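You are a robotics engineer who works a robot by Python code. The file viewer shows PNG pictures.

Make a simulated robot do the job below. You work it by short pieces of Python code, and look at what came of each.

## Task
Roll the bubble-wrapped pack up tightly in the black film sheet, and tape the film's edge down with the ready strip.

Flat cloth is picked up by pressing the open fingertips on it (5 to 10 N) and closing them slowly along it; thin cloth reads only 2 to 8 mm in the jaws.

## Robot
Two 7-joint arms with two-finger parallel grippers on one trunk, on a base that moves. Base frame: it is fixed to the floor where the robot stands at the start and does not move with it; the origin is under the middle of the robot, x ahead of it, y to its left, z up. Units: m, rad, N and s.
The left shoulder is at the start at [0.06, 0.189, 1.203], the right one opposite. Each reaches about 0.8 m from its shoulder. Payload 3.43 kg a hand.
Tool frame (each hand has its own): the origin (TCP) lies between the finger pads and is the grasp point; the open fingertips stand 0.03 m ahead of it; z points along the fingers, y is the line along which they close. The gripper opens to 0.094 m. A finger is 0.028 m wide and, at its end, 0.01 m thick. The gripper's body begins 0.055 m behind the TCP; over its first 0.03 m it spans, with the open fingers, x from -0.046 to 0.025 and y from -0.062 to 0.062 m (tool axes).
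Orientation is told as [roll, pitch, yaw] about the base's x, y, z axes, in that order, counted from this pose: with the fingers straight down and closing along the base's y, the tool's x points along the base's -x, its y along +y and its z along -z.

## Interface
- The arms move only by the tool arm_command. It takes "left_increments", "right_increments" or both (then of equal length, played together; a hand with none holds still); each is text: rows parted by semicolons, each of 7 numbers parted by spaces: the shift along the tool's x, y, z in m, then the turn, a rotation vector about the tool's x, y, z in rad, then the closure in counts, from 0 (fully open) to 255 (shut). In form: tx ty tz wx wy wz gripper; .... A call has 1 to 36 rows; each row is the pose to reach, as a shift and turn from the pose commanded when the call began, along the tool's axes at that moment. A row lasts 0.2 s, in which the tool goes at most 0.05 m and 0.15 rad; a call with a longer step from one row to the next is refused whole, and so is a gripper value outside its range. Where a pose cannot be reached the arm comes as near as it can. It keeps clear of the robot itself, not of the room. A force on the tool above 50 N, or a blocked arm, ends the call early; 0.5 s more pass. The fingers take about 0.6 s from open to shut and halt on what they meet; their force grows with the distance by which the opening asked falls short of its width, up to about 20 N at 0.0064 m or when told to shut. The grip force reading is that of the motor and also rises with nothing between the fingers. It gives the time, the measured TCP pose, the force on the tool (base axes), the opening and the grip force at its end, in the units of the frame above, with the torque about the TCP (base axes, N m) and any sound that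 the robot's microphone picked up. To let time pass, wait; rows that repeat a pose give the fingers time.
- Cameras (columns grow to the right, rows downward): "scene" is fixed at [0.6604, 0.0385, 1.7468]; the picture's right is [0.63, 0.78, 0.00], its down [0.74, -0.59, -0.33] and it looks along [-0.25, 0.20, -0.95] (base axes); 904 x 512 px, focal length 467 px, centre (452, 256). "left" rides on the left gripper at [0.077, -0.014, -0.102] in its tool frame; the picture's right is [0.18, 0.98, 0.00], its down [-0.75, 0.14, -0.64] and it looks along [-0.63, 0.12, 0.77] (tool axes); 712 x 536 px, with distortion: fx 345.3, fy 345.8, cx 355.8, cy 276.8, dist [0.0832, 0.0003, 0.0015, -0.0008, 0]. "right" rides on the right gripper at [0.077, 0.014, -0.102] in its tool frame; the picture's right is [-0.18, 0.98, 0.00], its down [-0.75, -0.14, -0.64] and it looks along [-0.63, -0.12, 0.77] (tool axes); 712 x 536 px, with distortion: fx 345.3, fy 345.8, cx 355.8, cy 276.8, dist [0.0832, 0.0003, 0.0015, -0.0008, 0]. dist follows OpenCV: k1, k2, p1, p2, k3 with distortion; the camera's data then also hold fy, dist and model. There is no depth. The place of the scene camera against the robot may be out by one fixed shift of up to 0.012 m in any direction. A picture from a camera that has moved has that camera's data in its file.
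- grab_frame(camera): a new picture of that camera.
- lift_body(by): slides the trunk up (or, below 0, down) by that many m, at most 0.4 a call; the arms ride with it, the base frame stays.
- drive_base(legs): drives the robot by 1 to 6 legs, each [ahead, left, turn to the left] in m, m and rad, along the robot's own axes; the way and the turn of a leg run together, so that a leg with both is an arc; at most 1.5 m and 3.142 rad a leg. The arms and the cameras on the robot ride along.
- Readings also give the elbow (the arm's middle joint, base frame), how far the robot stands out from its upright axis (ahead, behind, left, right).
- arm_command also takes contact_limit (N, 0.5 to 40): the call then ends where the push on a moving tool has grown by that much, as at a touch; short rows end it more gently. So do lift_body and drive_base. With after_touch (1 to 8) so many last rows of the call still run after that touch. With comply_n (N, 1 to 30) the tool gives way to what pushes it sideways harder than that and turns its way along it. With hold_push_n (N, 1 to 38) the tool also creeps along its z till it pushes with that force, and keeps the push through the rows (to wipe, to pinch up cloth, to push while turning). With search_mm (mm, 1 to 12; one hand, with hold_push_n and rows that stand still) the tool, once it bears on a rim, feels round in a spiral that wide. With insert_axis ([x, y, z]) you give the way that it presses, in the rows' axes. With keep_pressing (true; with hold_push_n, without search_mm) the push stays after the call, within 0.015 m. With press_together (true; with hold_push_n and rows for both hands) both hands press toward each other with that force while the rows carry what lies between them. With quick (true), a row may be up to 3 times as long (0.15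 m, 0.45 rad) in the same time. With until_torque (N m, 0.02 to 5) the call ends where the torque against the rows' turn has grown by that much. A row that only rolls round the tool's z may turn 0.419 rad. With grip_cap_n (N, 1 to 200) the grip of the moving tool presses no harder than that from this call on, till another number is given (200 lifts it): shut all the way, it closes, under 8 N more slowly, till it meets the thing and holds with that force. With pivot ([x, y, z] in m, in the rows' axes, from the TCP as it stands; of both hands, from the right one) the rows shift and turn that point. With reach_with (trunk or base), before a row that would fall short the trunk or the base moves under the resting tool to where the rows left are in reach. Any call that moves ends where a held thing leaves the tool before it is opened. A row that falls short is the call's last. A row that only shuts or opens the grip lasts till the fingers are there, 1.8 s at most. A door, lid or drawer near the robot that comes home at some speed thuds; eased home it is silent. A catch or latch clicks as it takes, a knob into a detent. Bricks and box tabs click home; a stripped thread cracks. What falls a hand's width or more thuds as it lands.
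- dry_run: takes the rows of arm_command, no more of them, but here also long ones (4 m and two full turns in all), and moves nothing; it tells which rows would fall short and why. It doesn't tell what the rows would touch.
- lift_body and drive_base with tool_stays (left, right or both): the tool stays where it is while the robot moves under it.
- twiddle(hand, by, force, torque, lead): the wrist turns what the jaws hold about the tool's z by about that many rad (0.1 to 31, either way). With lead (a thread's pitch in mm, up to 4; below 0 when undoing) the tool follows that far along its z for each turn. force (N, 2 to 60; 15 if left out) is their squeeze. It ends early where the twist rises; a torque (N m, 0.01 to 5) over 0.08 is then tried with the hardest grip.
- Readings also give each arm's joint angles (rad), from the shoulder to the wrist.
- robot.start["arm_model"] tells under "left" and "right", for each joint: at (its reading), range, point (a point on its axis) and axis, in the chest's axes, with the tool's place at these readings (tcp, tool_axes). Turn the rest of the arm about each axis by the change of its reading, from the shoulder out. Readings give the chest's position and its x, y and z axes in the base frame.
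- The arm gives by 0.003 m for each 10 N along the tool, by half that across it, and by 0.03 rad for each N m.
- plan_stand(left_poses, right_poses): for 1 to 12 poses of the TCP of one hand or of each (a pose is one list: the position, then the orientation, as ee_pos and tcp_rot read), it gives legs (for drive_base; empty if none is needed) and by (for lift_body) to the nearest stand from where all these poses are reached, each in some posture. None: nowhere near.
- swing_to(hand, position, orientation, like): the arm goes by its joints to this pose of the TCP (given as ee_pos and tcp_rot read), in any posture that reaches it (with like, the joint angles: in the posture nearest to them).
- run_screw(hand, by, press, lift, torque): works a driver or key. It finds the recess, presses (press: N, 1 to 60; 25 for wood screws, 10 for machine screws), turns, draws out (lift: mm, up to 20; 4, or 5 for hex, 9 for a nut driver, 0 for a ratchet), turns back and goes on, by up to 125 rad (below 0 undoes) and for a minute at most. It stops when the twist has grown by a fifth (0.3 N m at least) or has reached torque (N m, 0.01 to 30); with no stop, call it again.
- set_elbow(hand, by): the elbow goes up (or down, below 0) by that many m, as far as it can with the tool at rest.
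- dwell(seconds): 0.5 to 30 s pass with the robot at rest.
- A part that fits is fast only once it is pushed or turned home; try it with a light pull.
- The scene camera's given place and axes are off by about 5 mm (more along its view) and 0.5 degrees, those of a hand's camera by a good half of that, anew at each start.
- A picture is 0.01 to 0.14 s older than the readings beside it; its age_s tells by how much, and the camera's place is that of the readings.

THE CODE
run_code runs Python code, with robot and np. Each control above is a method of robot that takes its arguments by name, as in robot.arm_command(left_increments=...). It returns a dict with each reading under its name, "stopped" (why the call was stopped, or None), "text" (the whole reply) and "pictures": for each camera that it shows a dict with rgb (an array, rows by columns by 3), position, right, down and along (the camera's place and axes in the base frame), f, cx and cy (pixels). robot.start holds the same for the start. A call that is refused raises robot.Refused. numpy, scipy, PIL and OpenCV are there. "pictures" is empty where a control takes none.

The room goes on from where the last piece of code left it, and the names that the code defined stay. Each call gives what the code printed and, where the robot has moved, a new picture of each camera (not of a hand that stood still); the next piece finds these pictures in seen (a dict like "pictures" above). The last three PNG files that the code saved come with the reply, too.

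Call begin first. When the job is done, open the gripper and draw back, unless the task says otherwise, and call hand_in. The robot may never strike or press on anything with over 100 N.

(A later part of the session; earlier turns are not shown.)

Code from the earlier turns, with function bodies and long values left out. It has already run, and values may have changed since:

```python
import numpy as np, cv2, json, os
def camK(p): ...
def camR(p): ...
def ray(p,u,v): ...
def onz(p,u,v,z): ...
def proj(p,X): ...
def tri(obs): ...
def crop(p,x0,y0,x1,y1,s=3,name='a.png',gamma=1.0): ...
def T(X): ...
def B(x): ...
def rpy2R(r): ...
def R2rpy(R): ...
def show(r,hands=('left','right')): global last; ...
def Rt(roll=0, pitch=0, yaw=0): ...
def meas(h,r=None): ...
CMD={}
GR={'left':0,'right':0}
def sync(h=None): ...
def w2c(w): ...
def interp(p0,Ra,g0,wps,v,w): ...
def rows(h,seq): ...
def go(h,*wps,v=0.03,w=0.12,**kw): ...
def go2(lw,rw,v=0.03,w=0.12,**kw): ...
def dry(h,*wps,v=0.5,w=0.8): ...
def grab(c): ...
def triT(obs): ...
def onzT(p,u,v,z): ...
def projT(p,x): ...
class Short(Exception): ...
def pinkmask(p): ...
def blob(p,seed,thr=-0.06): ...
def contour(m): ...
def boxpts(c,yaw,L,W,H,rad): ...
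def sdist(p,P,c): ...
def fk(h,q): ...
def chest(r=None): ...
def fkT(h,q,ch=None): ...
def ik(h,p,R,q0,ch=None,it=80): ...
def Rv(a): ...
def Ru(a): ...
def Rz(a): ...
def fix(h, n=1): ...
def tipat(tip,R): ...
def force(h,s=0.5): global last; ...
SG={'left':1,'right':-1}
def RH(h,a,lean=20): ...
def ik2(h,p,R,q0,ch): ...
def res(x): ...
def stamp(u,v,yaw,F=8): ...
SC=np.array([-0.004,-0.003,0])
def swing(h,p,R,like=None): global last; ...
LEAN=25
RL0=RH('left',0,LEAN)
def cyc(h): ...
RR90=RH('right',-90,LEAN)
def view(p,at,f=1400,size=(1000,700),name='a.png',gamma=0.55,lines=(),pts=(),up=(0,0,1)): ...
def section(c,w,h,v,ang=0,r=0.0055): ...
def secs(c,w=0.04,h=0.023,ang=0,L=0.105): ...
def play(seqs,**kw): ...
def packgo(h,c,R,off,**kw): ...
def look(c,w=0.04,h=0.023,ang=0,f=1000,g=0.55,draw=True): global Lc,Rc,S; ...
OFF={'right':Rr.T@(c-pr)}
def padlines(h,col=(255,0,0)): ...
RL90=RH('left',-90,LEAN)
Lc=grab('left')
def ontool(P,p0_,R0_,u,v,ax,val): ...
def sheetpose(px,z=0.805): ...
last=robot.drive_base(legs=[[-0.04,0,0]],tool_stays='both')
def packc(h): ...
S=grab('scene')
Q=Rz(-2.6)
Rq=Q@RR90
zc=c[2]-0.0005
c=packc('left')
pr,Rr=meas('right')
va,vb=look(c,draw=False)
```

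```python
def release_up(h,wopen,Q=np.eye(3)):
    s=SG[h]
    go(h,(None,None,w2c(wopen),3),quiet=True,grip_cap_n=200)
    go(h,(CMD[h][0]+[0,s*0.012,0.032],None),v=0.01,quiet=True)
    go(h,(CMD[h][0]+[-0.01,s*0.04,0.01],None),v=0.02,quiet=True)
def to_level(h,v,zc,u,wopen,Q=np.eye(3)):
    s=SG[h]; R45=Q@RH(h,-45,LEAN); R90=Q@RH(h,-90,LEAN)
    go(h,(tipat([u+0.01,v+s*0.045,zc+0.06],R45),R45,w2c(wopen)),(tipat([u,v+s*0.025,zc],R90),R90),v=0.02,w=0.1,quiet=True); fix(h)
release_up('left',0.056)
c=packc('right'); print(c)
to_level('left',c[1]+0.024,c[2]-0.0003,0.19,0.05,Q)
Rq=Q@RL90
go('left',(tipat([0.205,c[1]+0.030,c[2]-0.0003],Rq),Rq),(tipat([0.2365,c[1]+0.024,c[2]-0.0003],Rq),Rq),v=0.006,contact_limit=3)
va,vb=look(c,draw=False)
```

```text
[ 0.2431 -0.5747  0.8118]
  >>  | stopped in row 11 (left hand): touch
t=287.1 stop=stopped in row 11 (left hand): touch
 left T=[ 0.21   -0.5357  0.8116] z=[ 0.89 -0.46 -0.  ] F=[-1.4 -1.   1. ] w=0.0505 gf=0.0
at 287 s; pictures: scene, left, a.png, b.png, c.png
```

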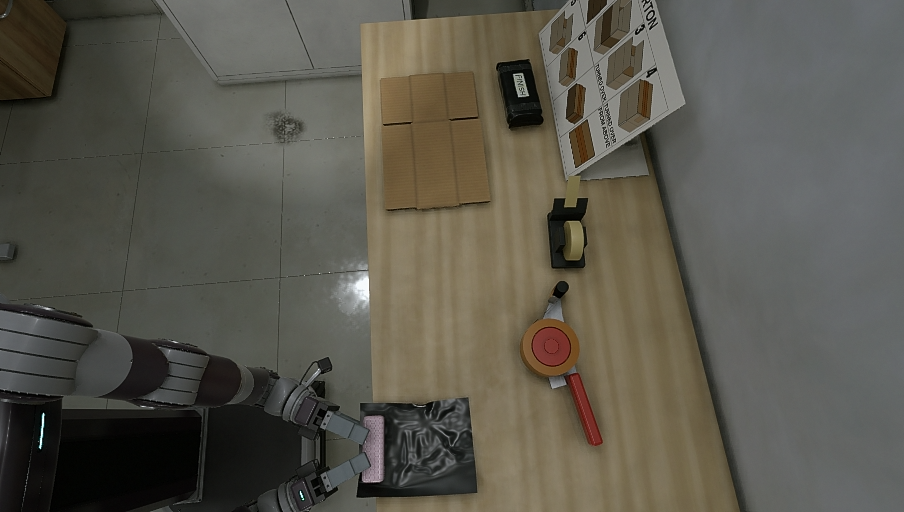

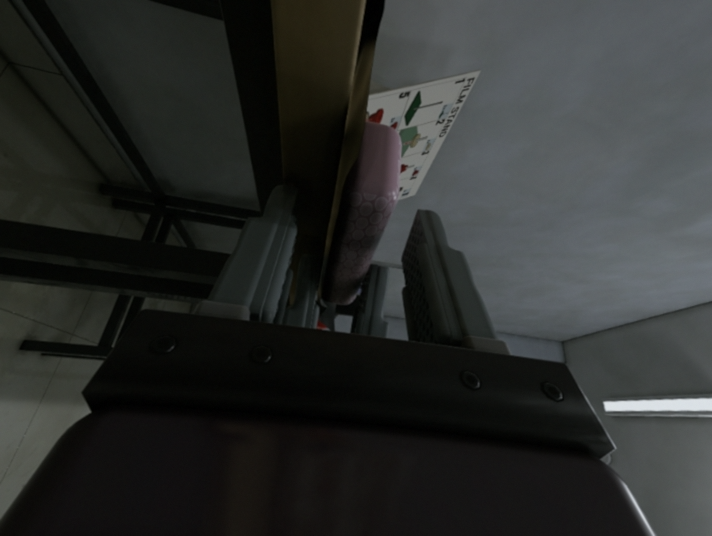

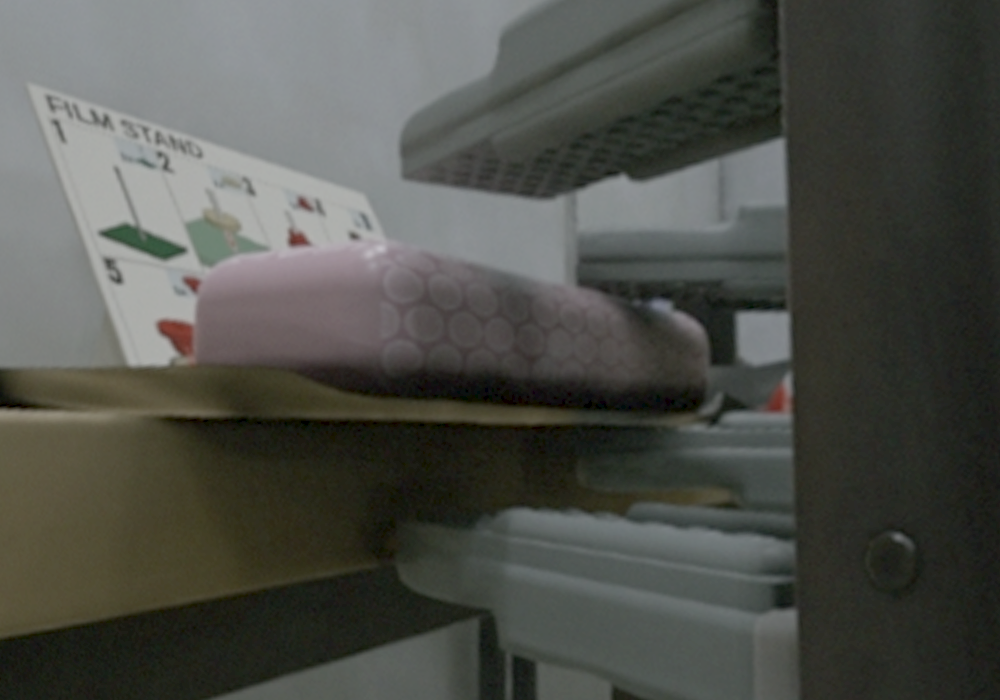

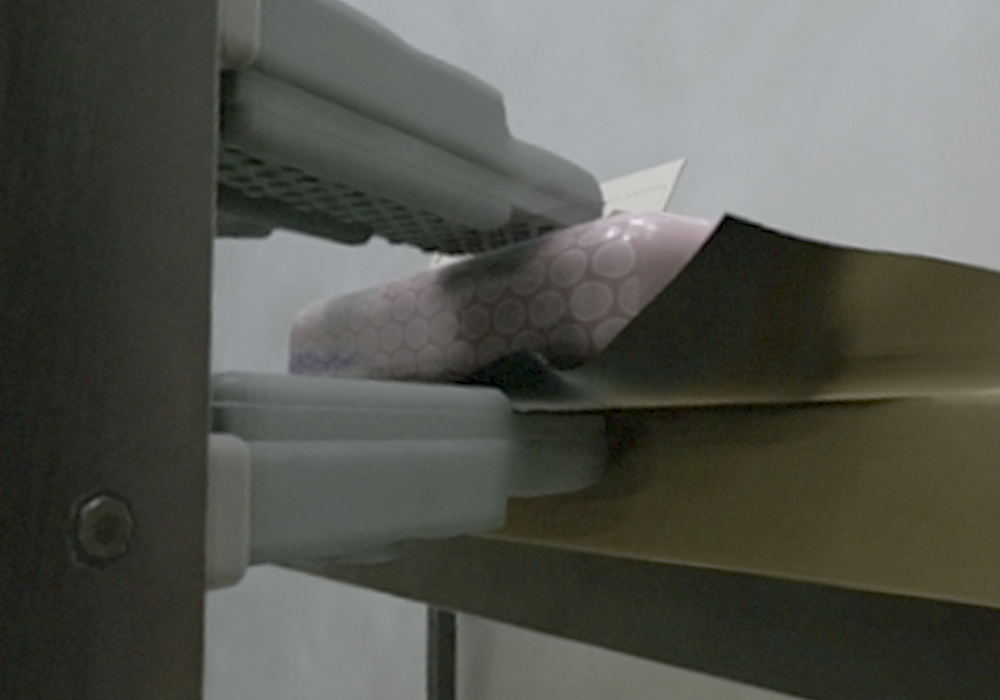

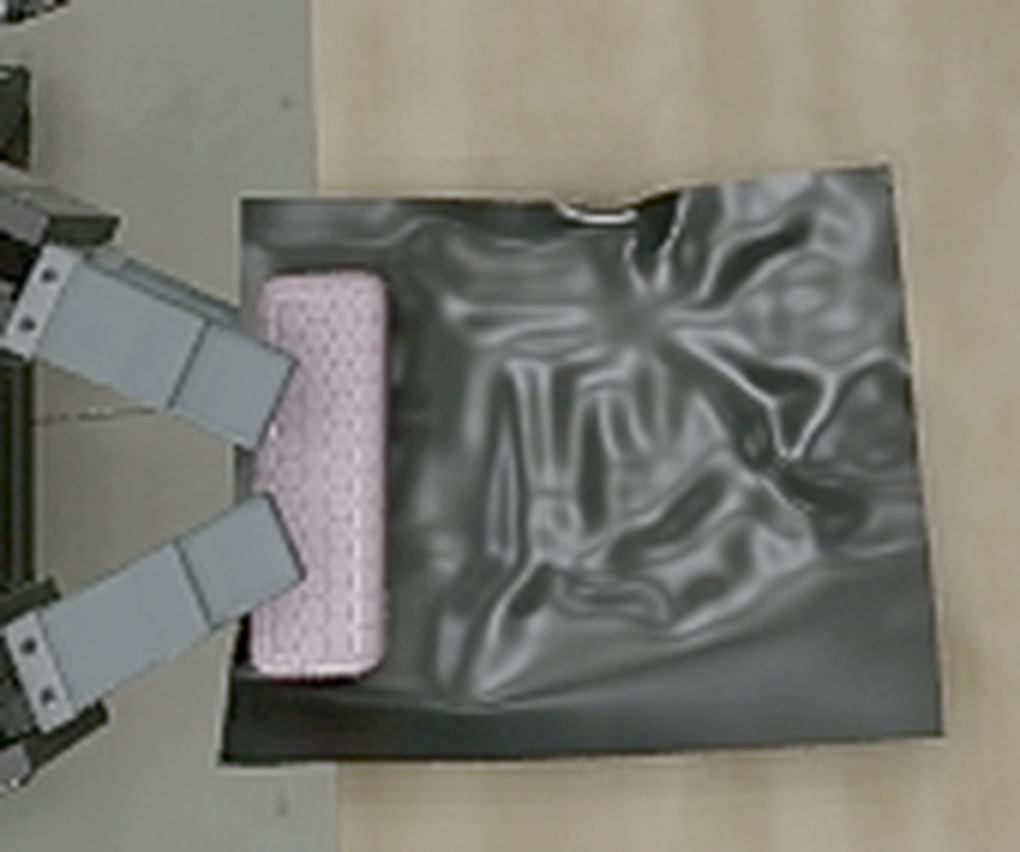

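```python
EDGE=0.243
c=packc('right')
go('left',(tipat([0.2335,c[1]+0.025,c[2]-0.0003],RL90),RL90),v=0.003,w=0.02,quiet=True)
packgo('right',[0.2370,c[1],c[2]+0.0005],RR90,OFF['right'],v=0.002,w=0.015,quiet=True)
c=packc('right'); print(c)
def tipof(h): p,R=meas(h); return p+0.03*R[:,2]
sync('left'); go('left',(tipat([c[0]-0.0035,c[1]+0.025,c[2]-0.0003],RL90),RL90),v=0.002,quiet=True); print(tipof('left'))
def grip(h,w,cap=12):
    go(h,(None,None,w2c(w+0.006),3),(None,None,w2c(max(w-0.012,0)),2),(None,None,None,2),grip_cap_n=cap)
grip('left',0.025)
c=packc('right'); p_,R_=meas('left'); OFF['left']=R_.T@(c-p_); OFF['left'][1]=0
go('right',(None,None,w2c(0.034),2),quiet=True)
sync('right'); go('right',(tipat([c[0]-0.0035,c[1]-0.022,c[2]-0.0003],RR90),RR90),v=0.003,quiet=True); print(tipof('right'))
grip('right',0.025)
c=packc('left'); p_,R_=meas('right'); OFF['right']=R_.T@(c-p_); OFF['right'][1]=0
print(c,OFF); show(last)
va,vb=look(c,draw=False)
```

```text
[ 0.2377 -0.5752  0.8109]
[ 0.2338 -0.5518  0.8099]
t=299.1 stop=None
 left T=[ 0.207  -0.5381  0.8112] z=[ 0.91 -0.42  0.01] F=[-0.1  0.1  2.3] w=0.0249 gf=11.4
[ 0.2325 -0.5974  0.8121]
t=307.5 stop=None
 right T=[ 0.2057 -0.6103  0.8118] z=[ 0.91  0.42 -0.  ] F=[ 0.8 -0.4 -1.7] w=0.0250 gf=10.6
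[ 0.2378 -0.5753  0.8117] {'right': array([-0.0181,  0.    ,  0.0438]), 'left': array([-0.0207,  0.    ,  0.0436])}
t=307.5 stop=None
 left T=[ 0.207  -0.5382  0.8113] z=[ 0.91 -0.42  0.01] F=[-0.7 -0.1  2.9] w=0.0249 gf=11.3
 right T=[ 0.2057 -0.6103  0.8118] z=[ 0.91  0.42 -0.  ] F=[ 0.8 -0.4 -1.7] w=0.0250 gf=10.6
at 308 s; pictures: scene, right, left, a.png, b.png, c.png
```

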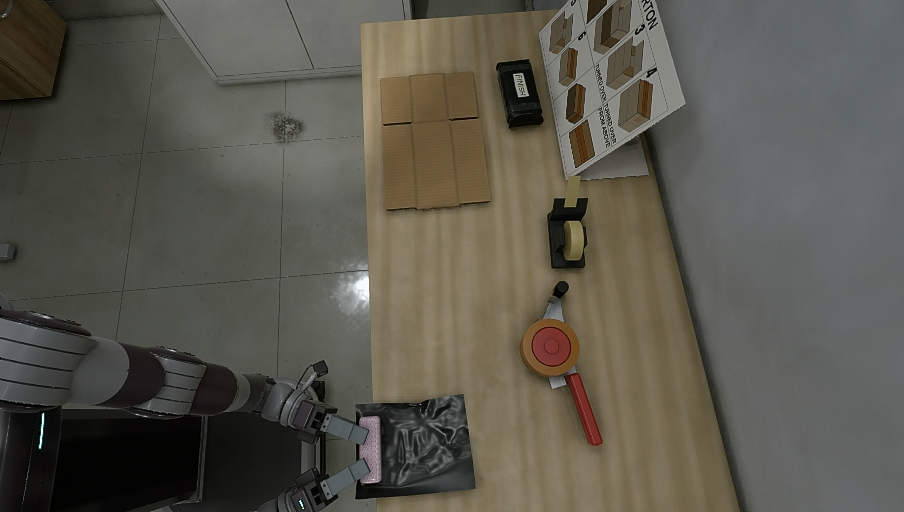

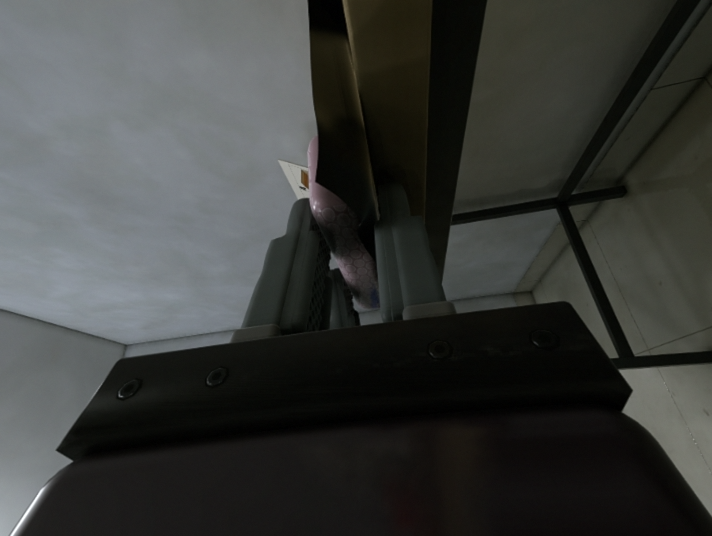

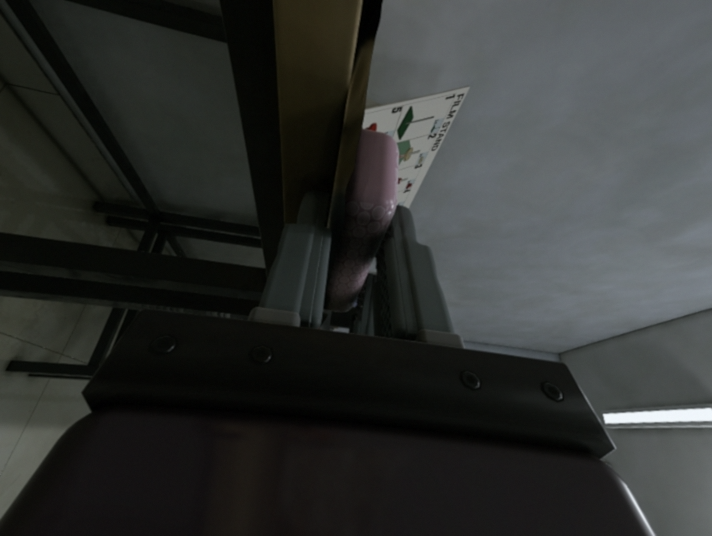

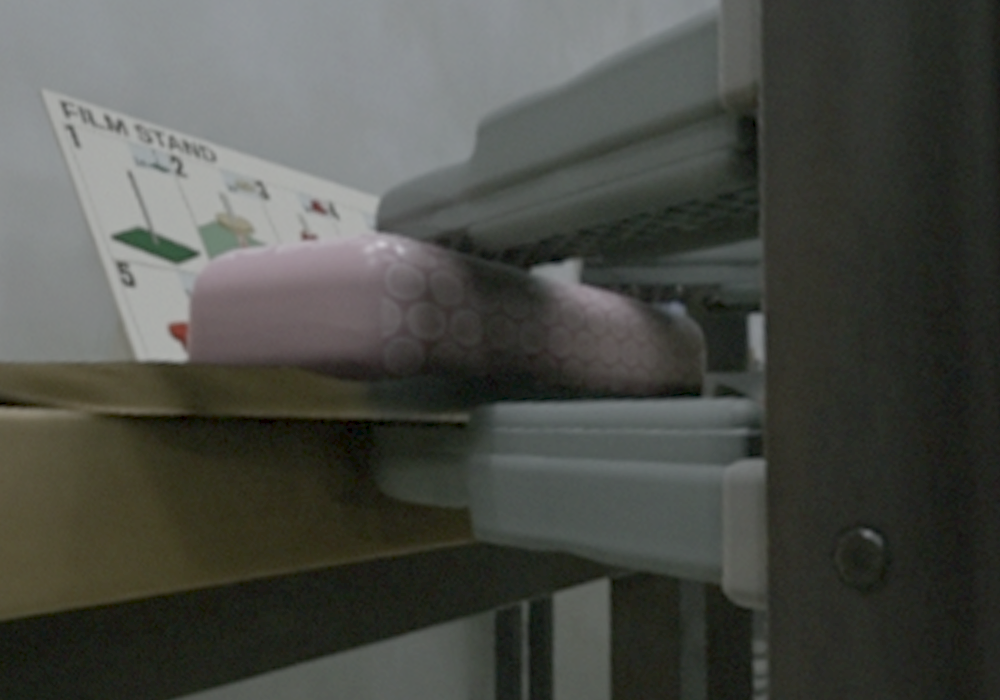

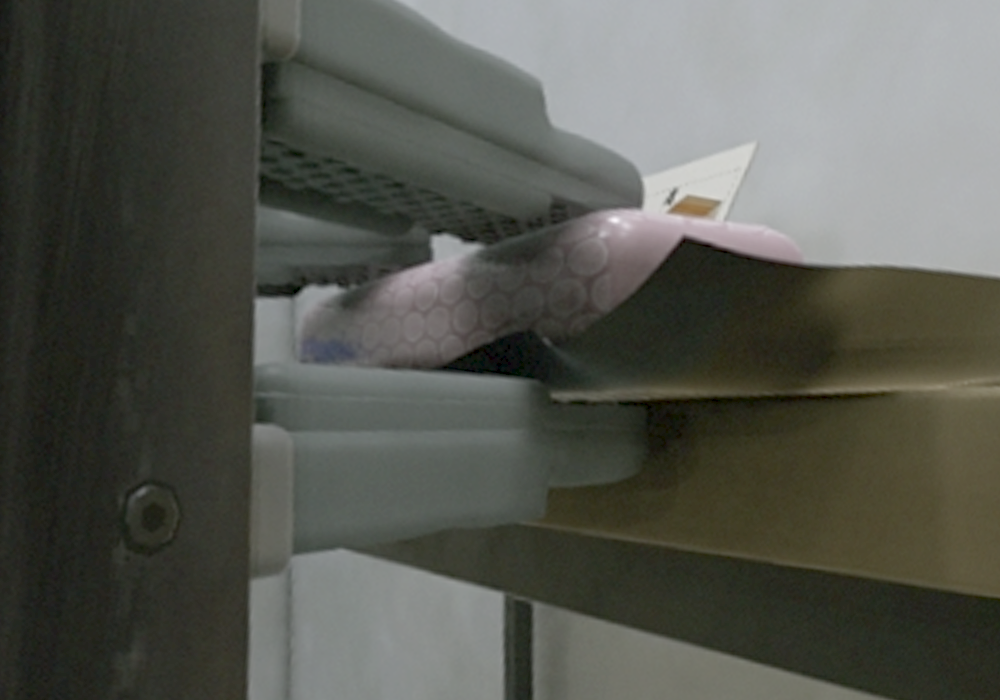

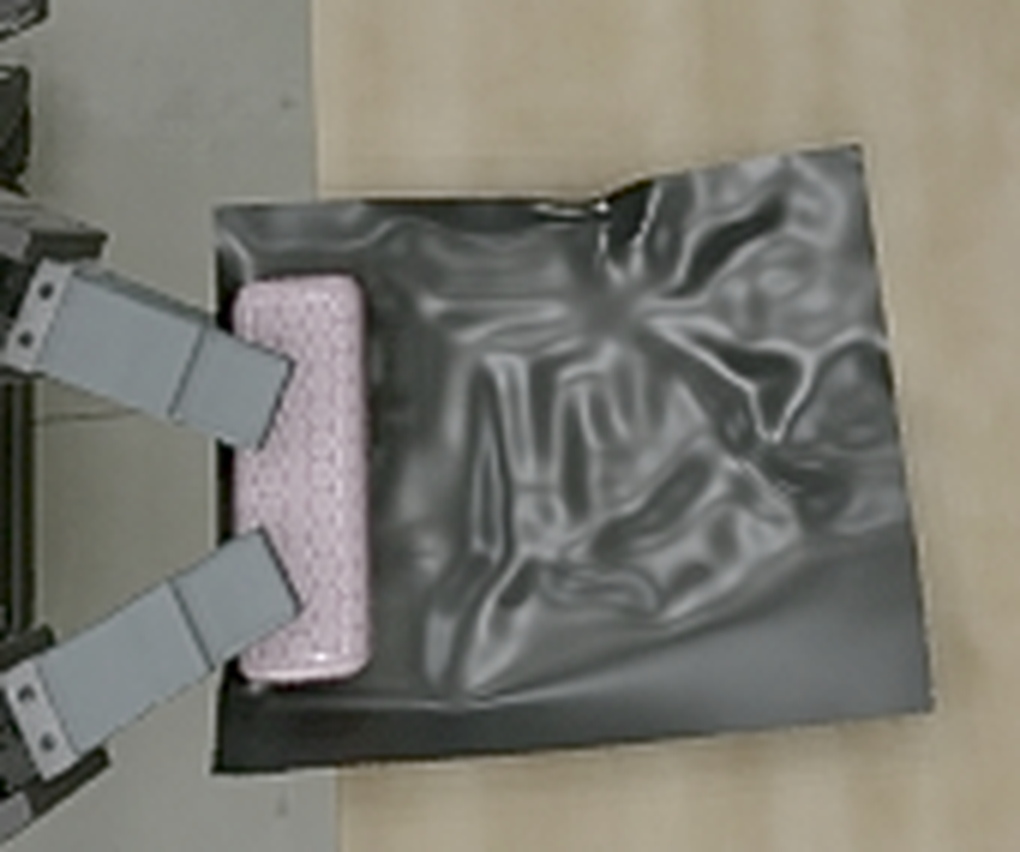

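```python
def rollpath(c0,a,b,th,r=0.0055,lift=0.001,adv=1.0):
    t=np.radians(th)
    ucc=c0[0]+(a-r)+adv*r*t
    return np.array([ucc-(a-r)*np.cos(t)+(b-r)*np.sin(t), c0[1], 0.8005+lift+r+(a-r)*np.sin(t)+(b-r)*np.cos(t)])
def fingerpts(w):
    P=[]
    for sy in(-1,1):
        for x in(-0.014,0.014):
            for z,y in [(0.03,0),(0.03,0.0095),(0.016,0.0105),(0.002,0.0105),(0.002,0.016),(-0.02,0.018),(-0.04,0.020),(-0.055,0.02)]: P.append([x,sy*(w/2+y),z])
        for x in(-0.046,0.025):
            for z in(-0.055,-0.085): P.append([x,sy*0.055,z])
    return np.array(P)
def clear(p,R,w):
    X=p+fingerpts(w)@R.T
    return np.max(np.c_[EDGE-X[:,0],X[:,2]-0.80],axis=1).min()
class Roll:
    def __init__(s,hands,a,b,**kw):
        s.h=hands; s.a=a; s.b=b; s.kw=kw; s.c0=np.mean([packc(h) for h in hands],0); s.th=0
        s.P={h:meas(h) for h in hands}
    def pose(s,h,th,d=(0,0,0)):
        c=rollpath(s.c0,s.a,s.b,th,**s.kw)+d; p,R=s.P[h]; return c+Rv(th)@(p-s.c0),Rv(th)@R
    def check(s,w): print({th:round(min(clear(*s.pose(h,th),w) for h in s.h),4) for th in range(0,91,10)})
    def to(s,th,step=3,d=(0,0,0),**kw):
        for h in s.h: sync(h)
        n=max(1,int(np.ceil(abs(th-s.th)/step))); ths=np.linspace(s.th,th,n+1)[1:]
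        r=play({h:[(*s.pose(h,t,np.array(d)*(i+1)/n),GR[h]) for i,t in enumerate(ths)] for h in s.h},**kw); s.th=th
        print([packc(h) for h in s.h]); return r
ro=Roll(['left','right'],0.0195,0.0118); ro.check(0.025)
ro.to(45)
c=packc('left'); va,vb=look(c,draw=False)
```

```text
{0: np.float64(0.0027), 10: np.float64(0.0028), 20: np.float64(0.005), 30: np.float64(0.0062), 40: np.float64(0.0063), 50: np.float64(0.0059), 60: np.float64(0.009), 70: np.float64(0.0124), 80: np.float64(0.0156), 90: np.float64(0.0185)}
t=313.3 stop=None
 left T=[ 0.2277 -0.5379  0.8423] z=[ 0.65 -0.42 -0.64] F=[-0.4 -0.4  2.8] w=0.0249 gf=11.4
 right T=[ 0.2292 -0.61    0.8437] z=[ 0.64  0.43 -0.64] F=[-1.1 -0.7 -3.5] w=0.0250 gf=10.8
[array([ 0.2498, -0.5751,  0.8208]), array([ 0.2515, -0.5749,  0.8209])]
at 313 s; pictures: scene, right, left, a.png, b.png, c.png
```

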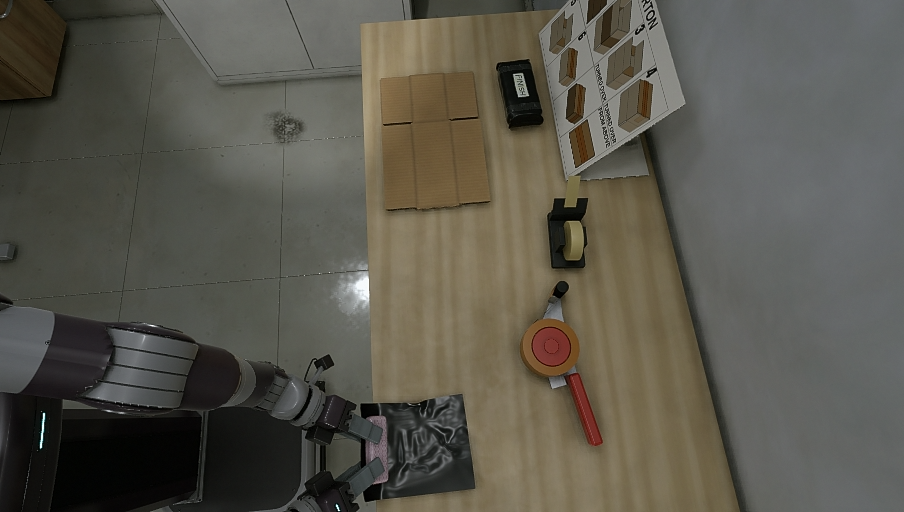

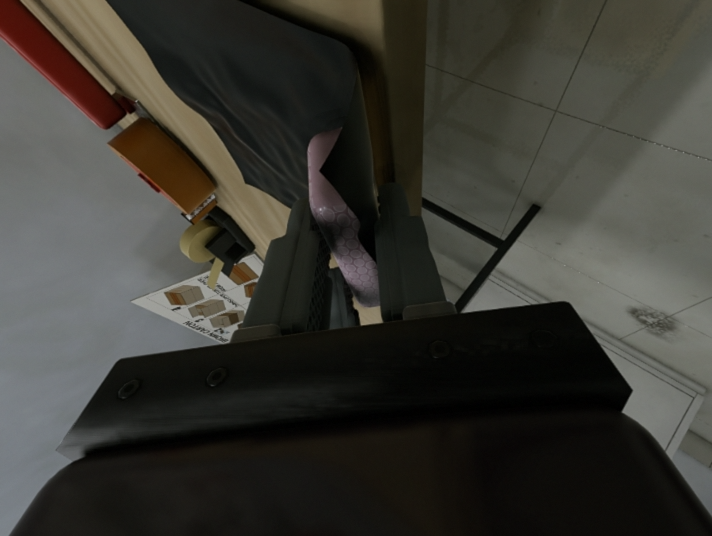

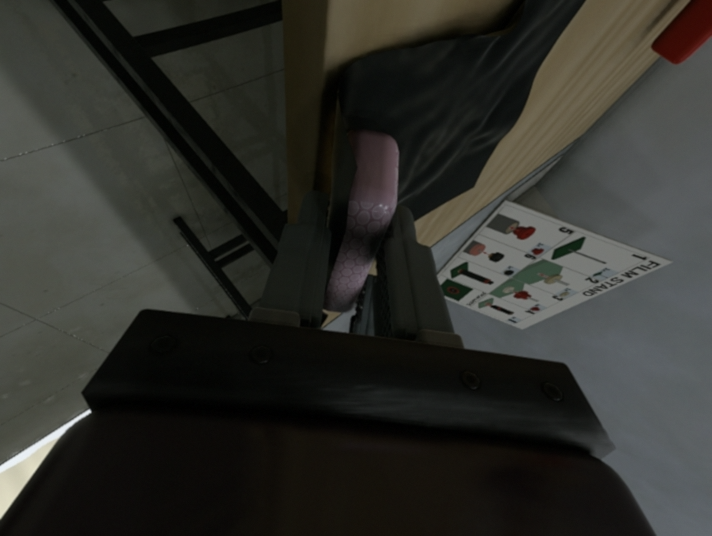

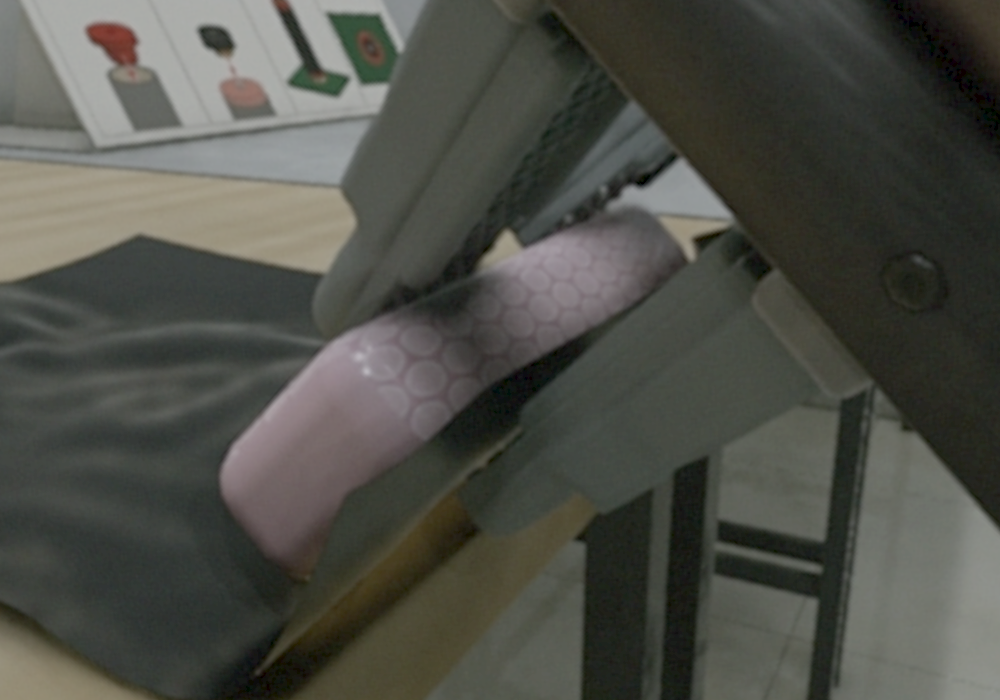

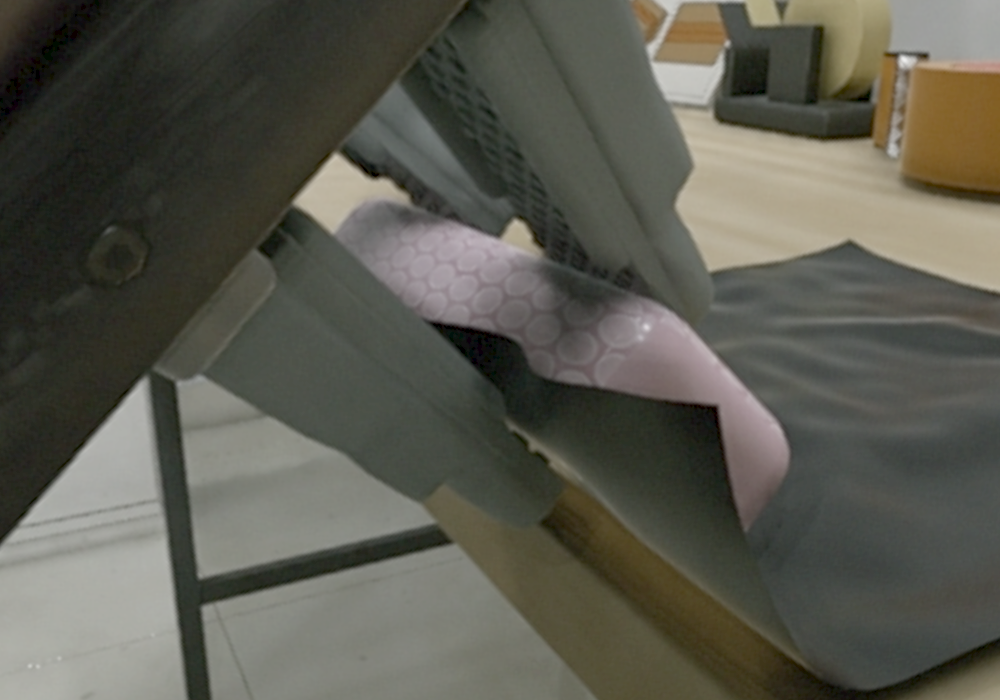

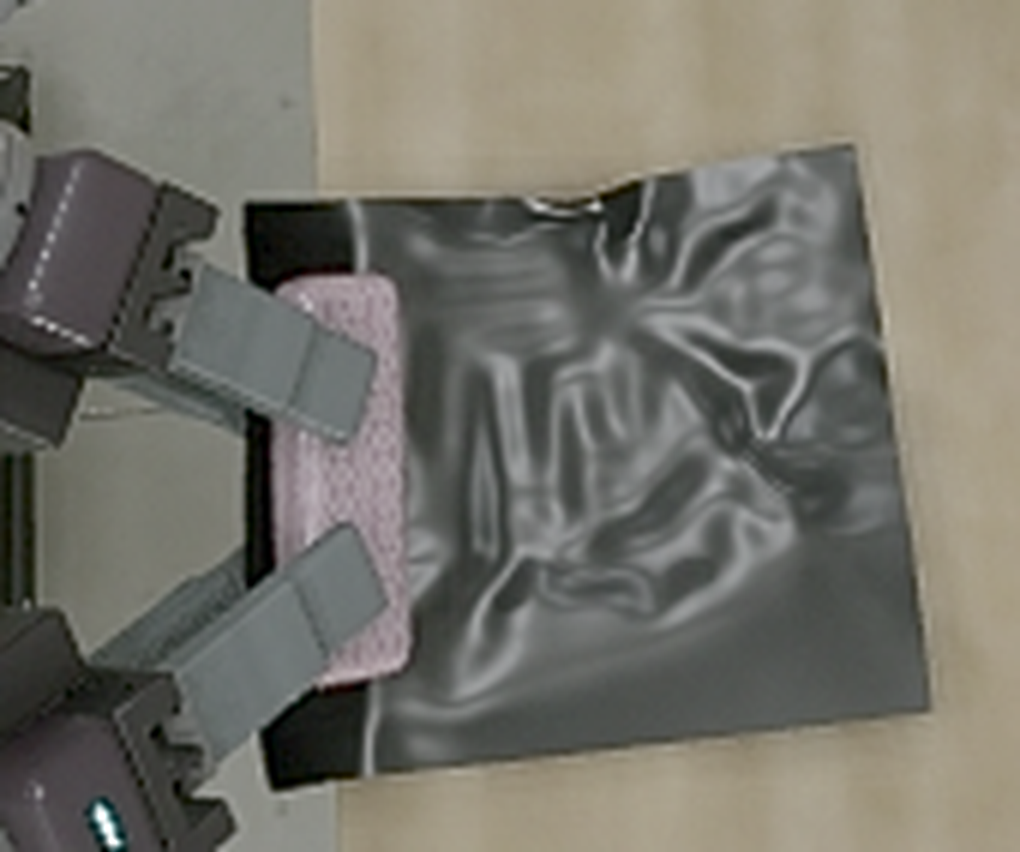

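```python
ro.to(90,d=(-0.002,0,-0.001))
c=packc('left'); va,vb=look(c,draw=False)
```

```text
t=319.0 stop=None
 left T=[ 0.2659 -0.5389  0.8519] z=[ 0.01 -0.42 -0.91] F=[-2.7 -2.1  7.2] w=0.0250 gf=11.8
 right T=[ 0.2645 -0.6107  0.8526] z=[ 0.01  0.43 -0.9 ] F=[ 4.2  1.3 -3. ] w=0.0249 gf=10.5
[array([ 0.2661, -0.5759,  0.821 ]), array([ 0.265 , -0.5755,  0.8208])]
at 319 s; pictures: scene, right, left, a.png, b.png, c.png
```

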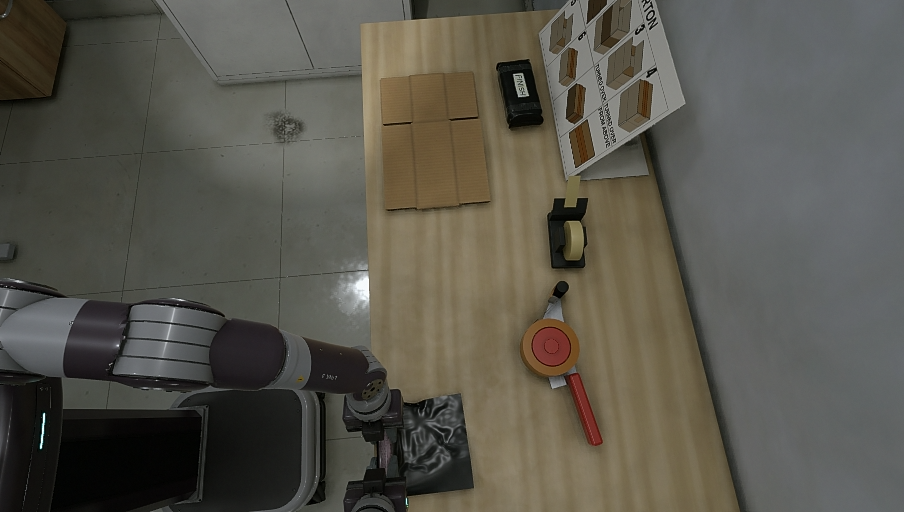

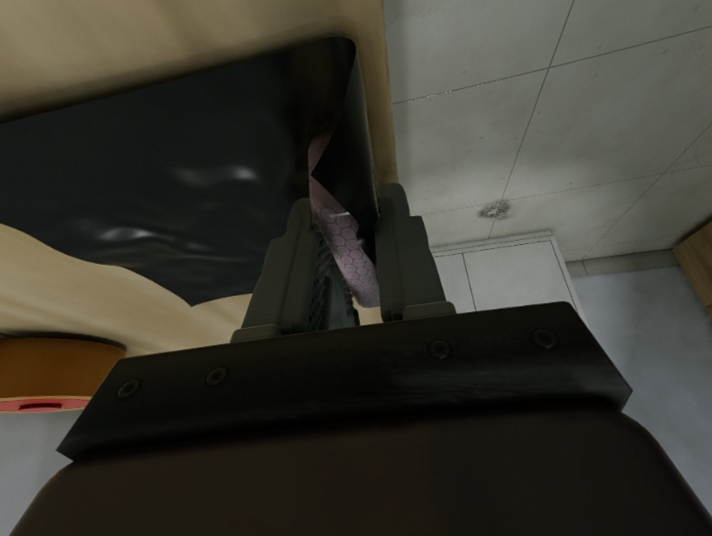

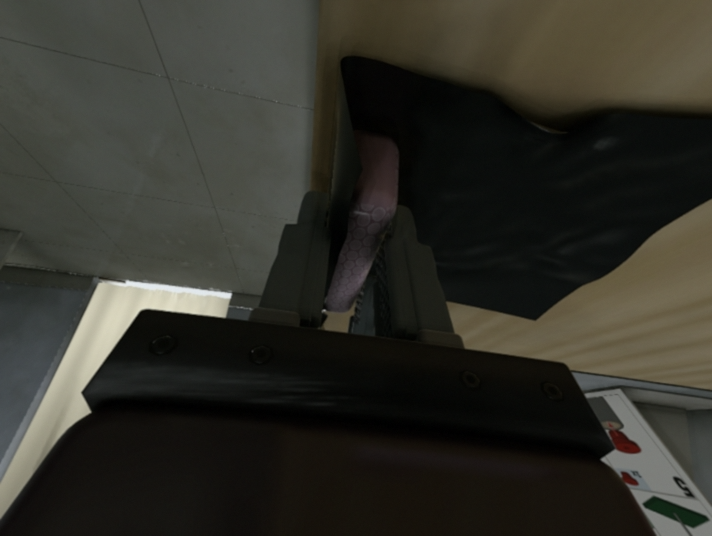

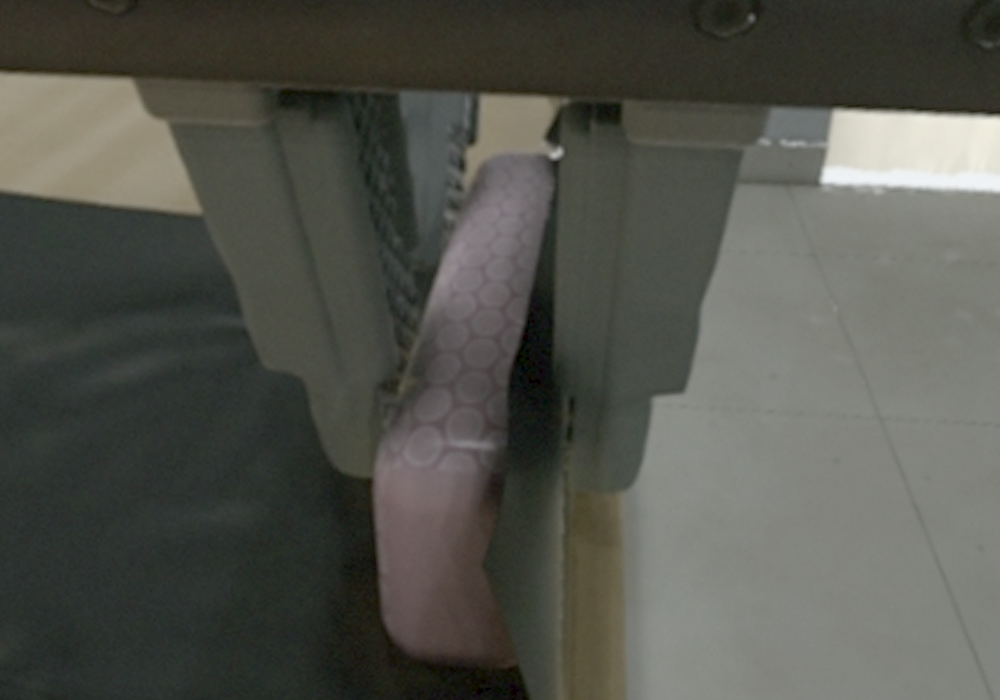

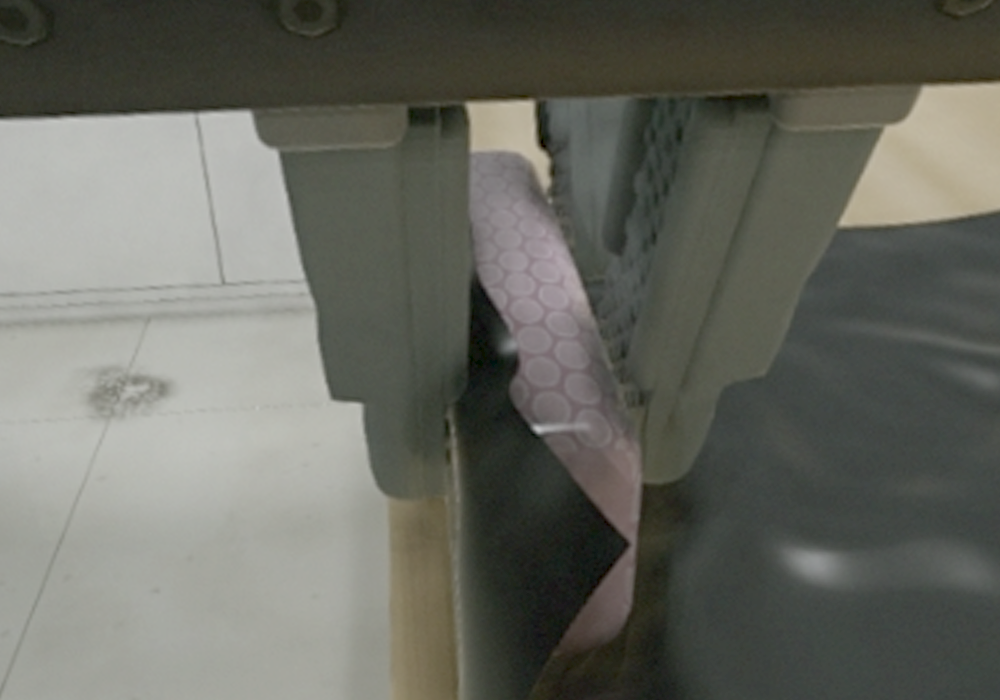

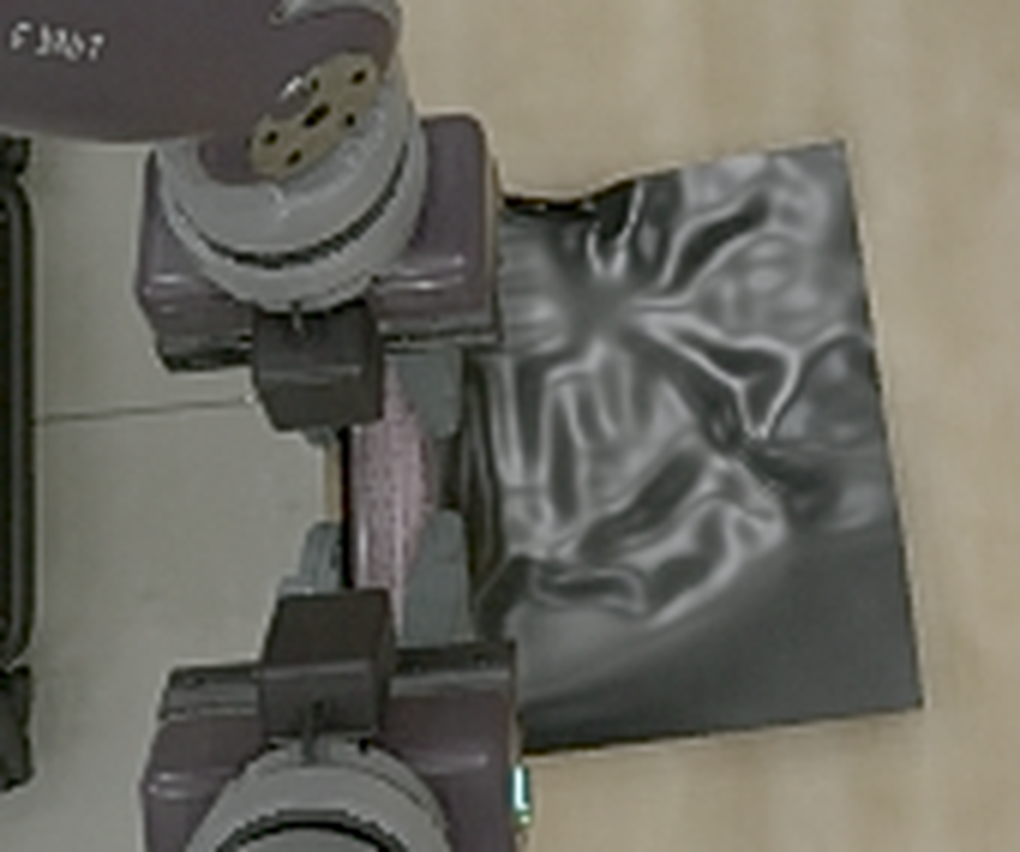

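```python
def level_in(h,c,a,b,D,dv=0.024,gap_up=0.002,gap_lo=0.008):
    # come level and slide the fingertips D past the near face; a,b: half sizes along u and z
    s=SG[h]; R90=RH(h,-90,LEAN); w=2*b+gap_up+gap_lo; zc=c[2]+(gap_up-gap_lo)/2
    u=min(c[0]-a+D,EDGE-0.0085); v=c[1]+s*dv
    to_level(h,v,zc,c[0]-a-0.028,w)
    go(h,(tipat([c[0]-a-0.012,v+s*0.005,zc],R90),R90),v=0.008,quiet=True); fix(h)
    go(h,(tipat([u,v,zc],R90),R90),v=0.004,contact_limit=3,quiet=True)
    print(h,'tip',tipof(h),'want',np.array([u,v,zc]))
def take(h,other,b,cap=12):
    c=packc(other); p=CMD[h][0].copy(); m=meas(h)[0]
    p[2]+=c[2]-m[2]
    go(h,(p,None,w2c(2*b+0.009),2),quiet=True)
    grip(h,2*b,cap)
    c=packc(other); p_,R_=meas(h); OFF[h]=R_.T@(c-p_); OFF[h][1]=0
RR0=RH('right',0,LEAN)
release_up('left',0.04)
sync('right'); c=packc('right')
packgo('right',[0.2335,c[1],0.8215],RR0,OFF['right'],v=0.005,quiet=True); fix('right')
c=packc('right'); print(c)
level_in('left',c,0.0125,0.0205,0.0135)
va,vb=look(c,draw=False)
```

```text
[ 0.2332 -0.5748  0.8222]
left tip [ 0.2338 -0.5518  0.8193] want [ 0.2342 -0.5508  0.8192]
at 336 s; pictures: scene, right, left, a.png, b.png, c.png
```

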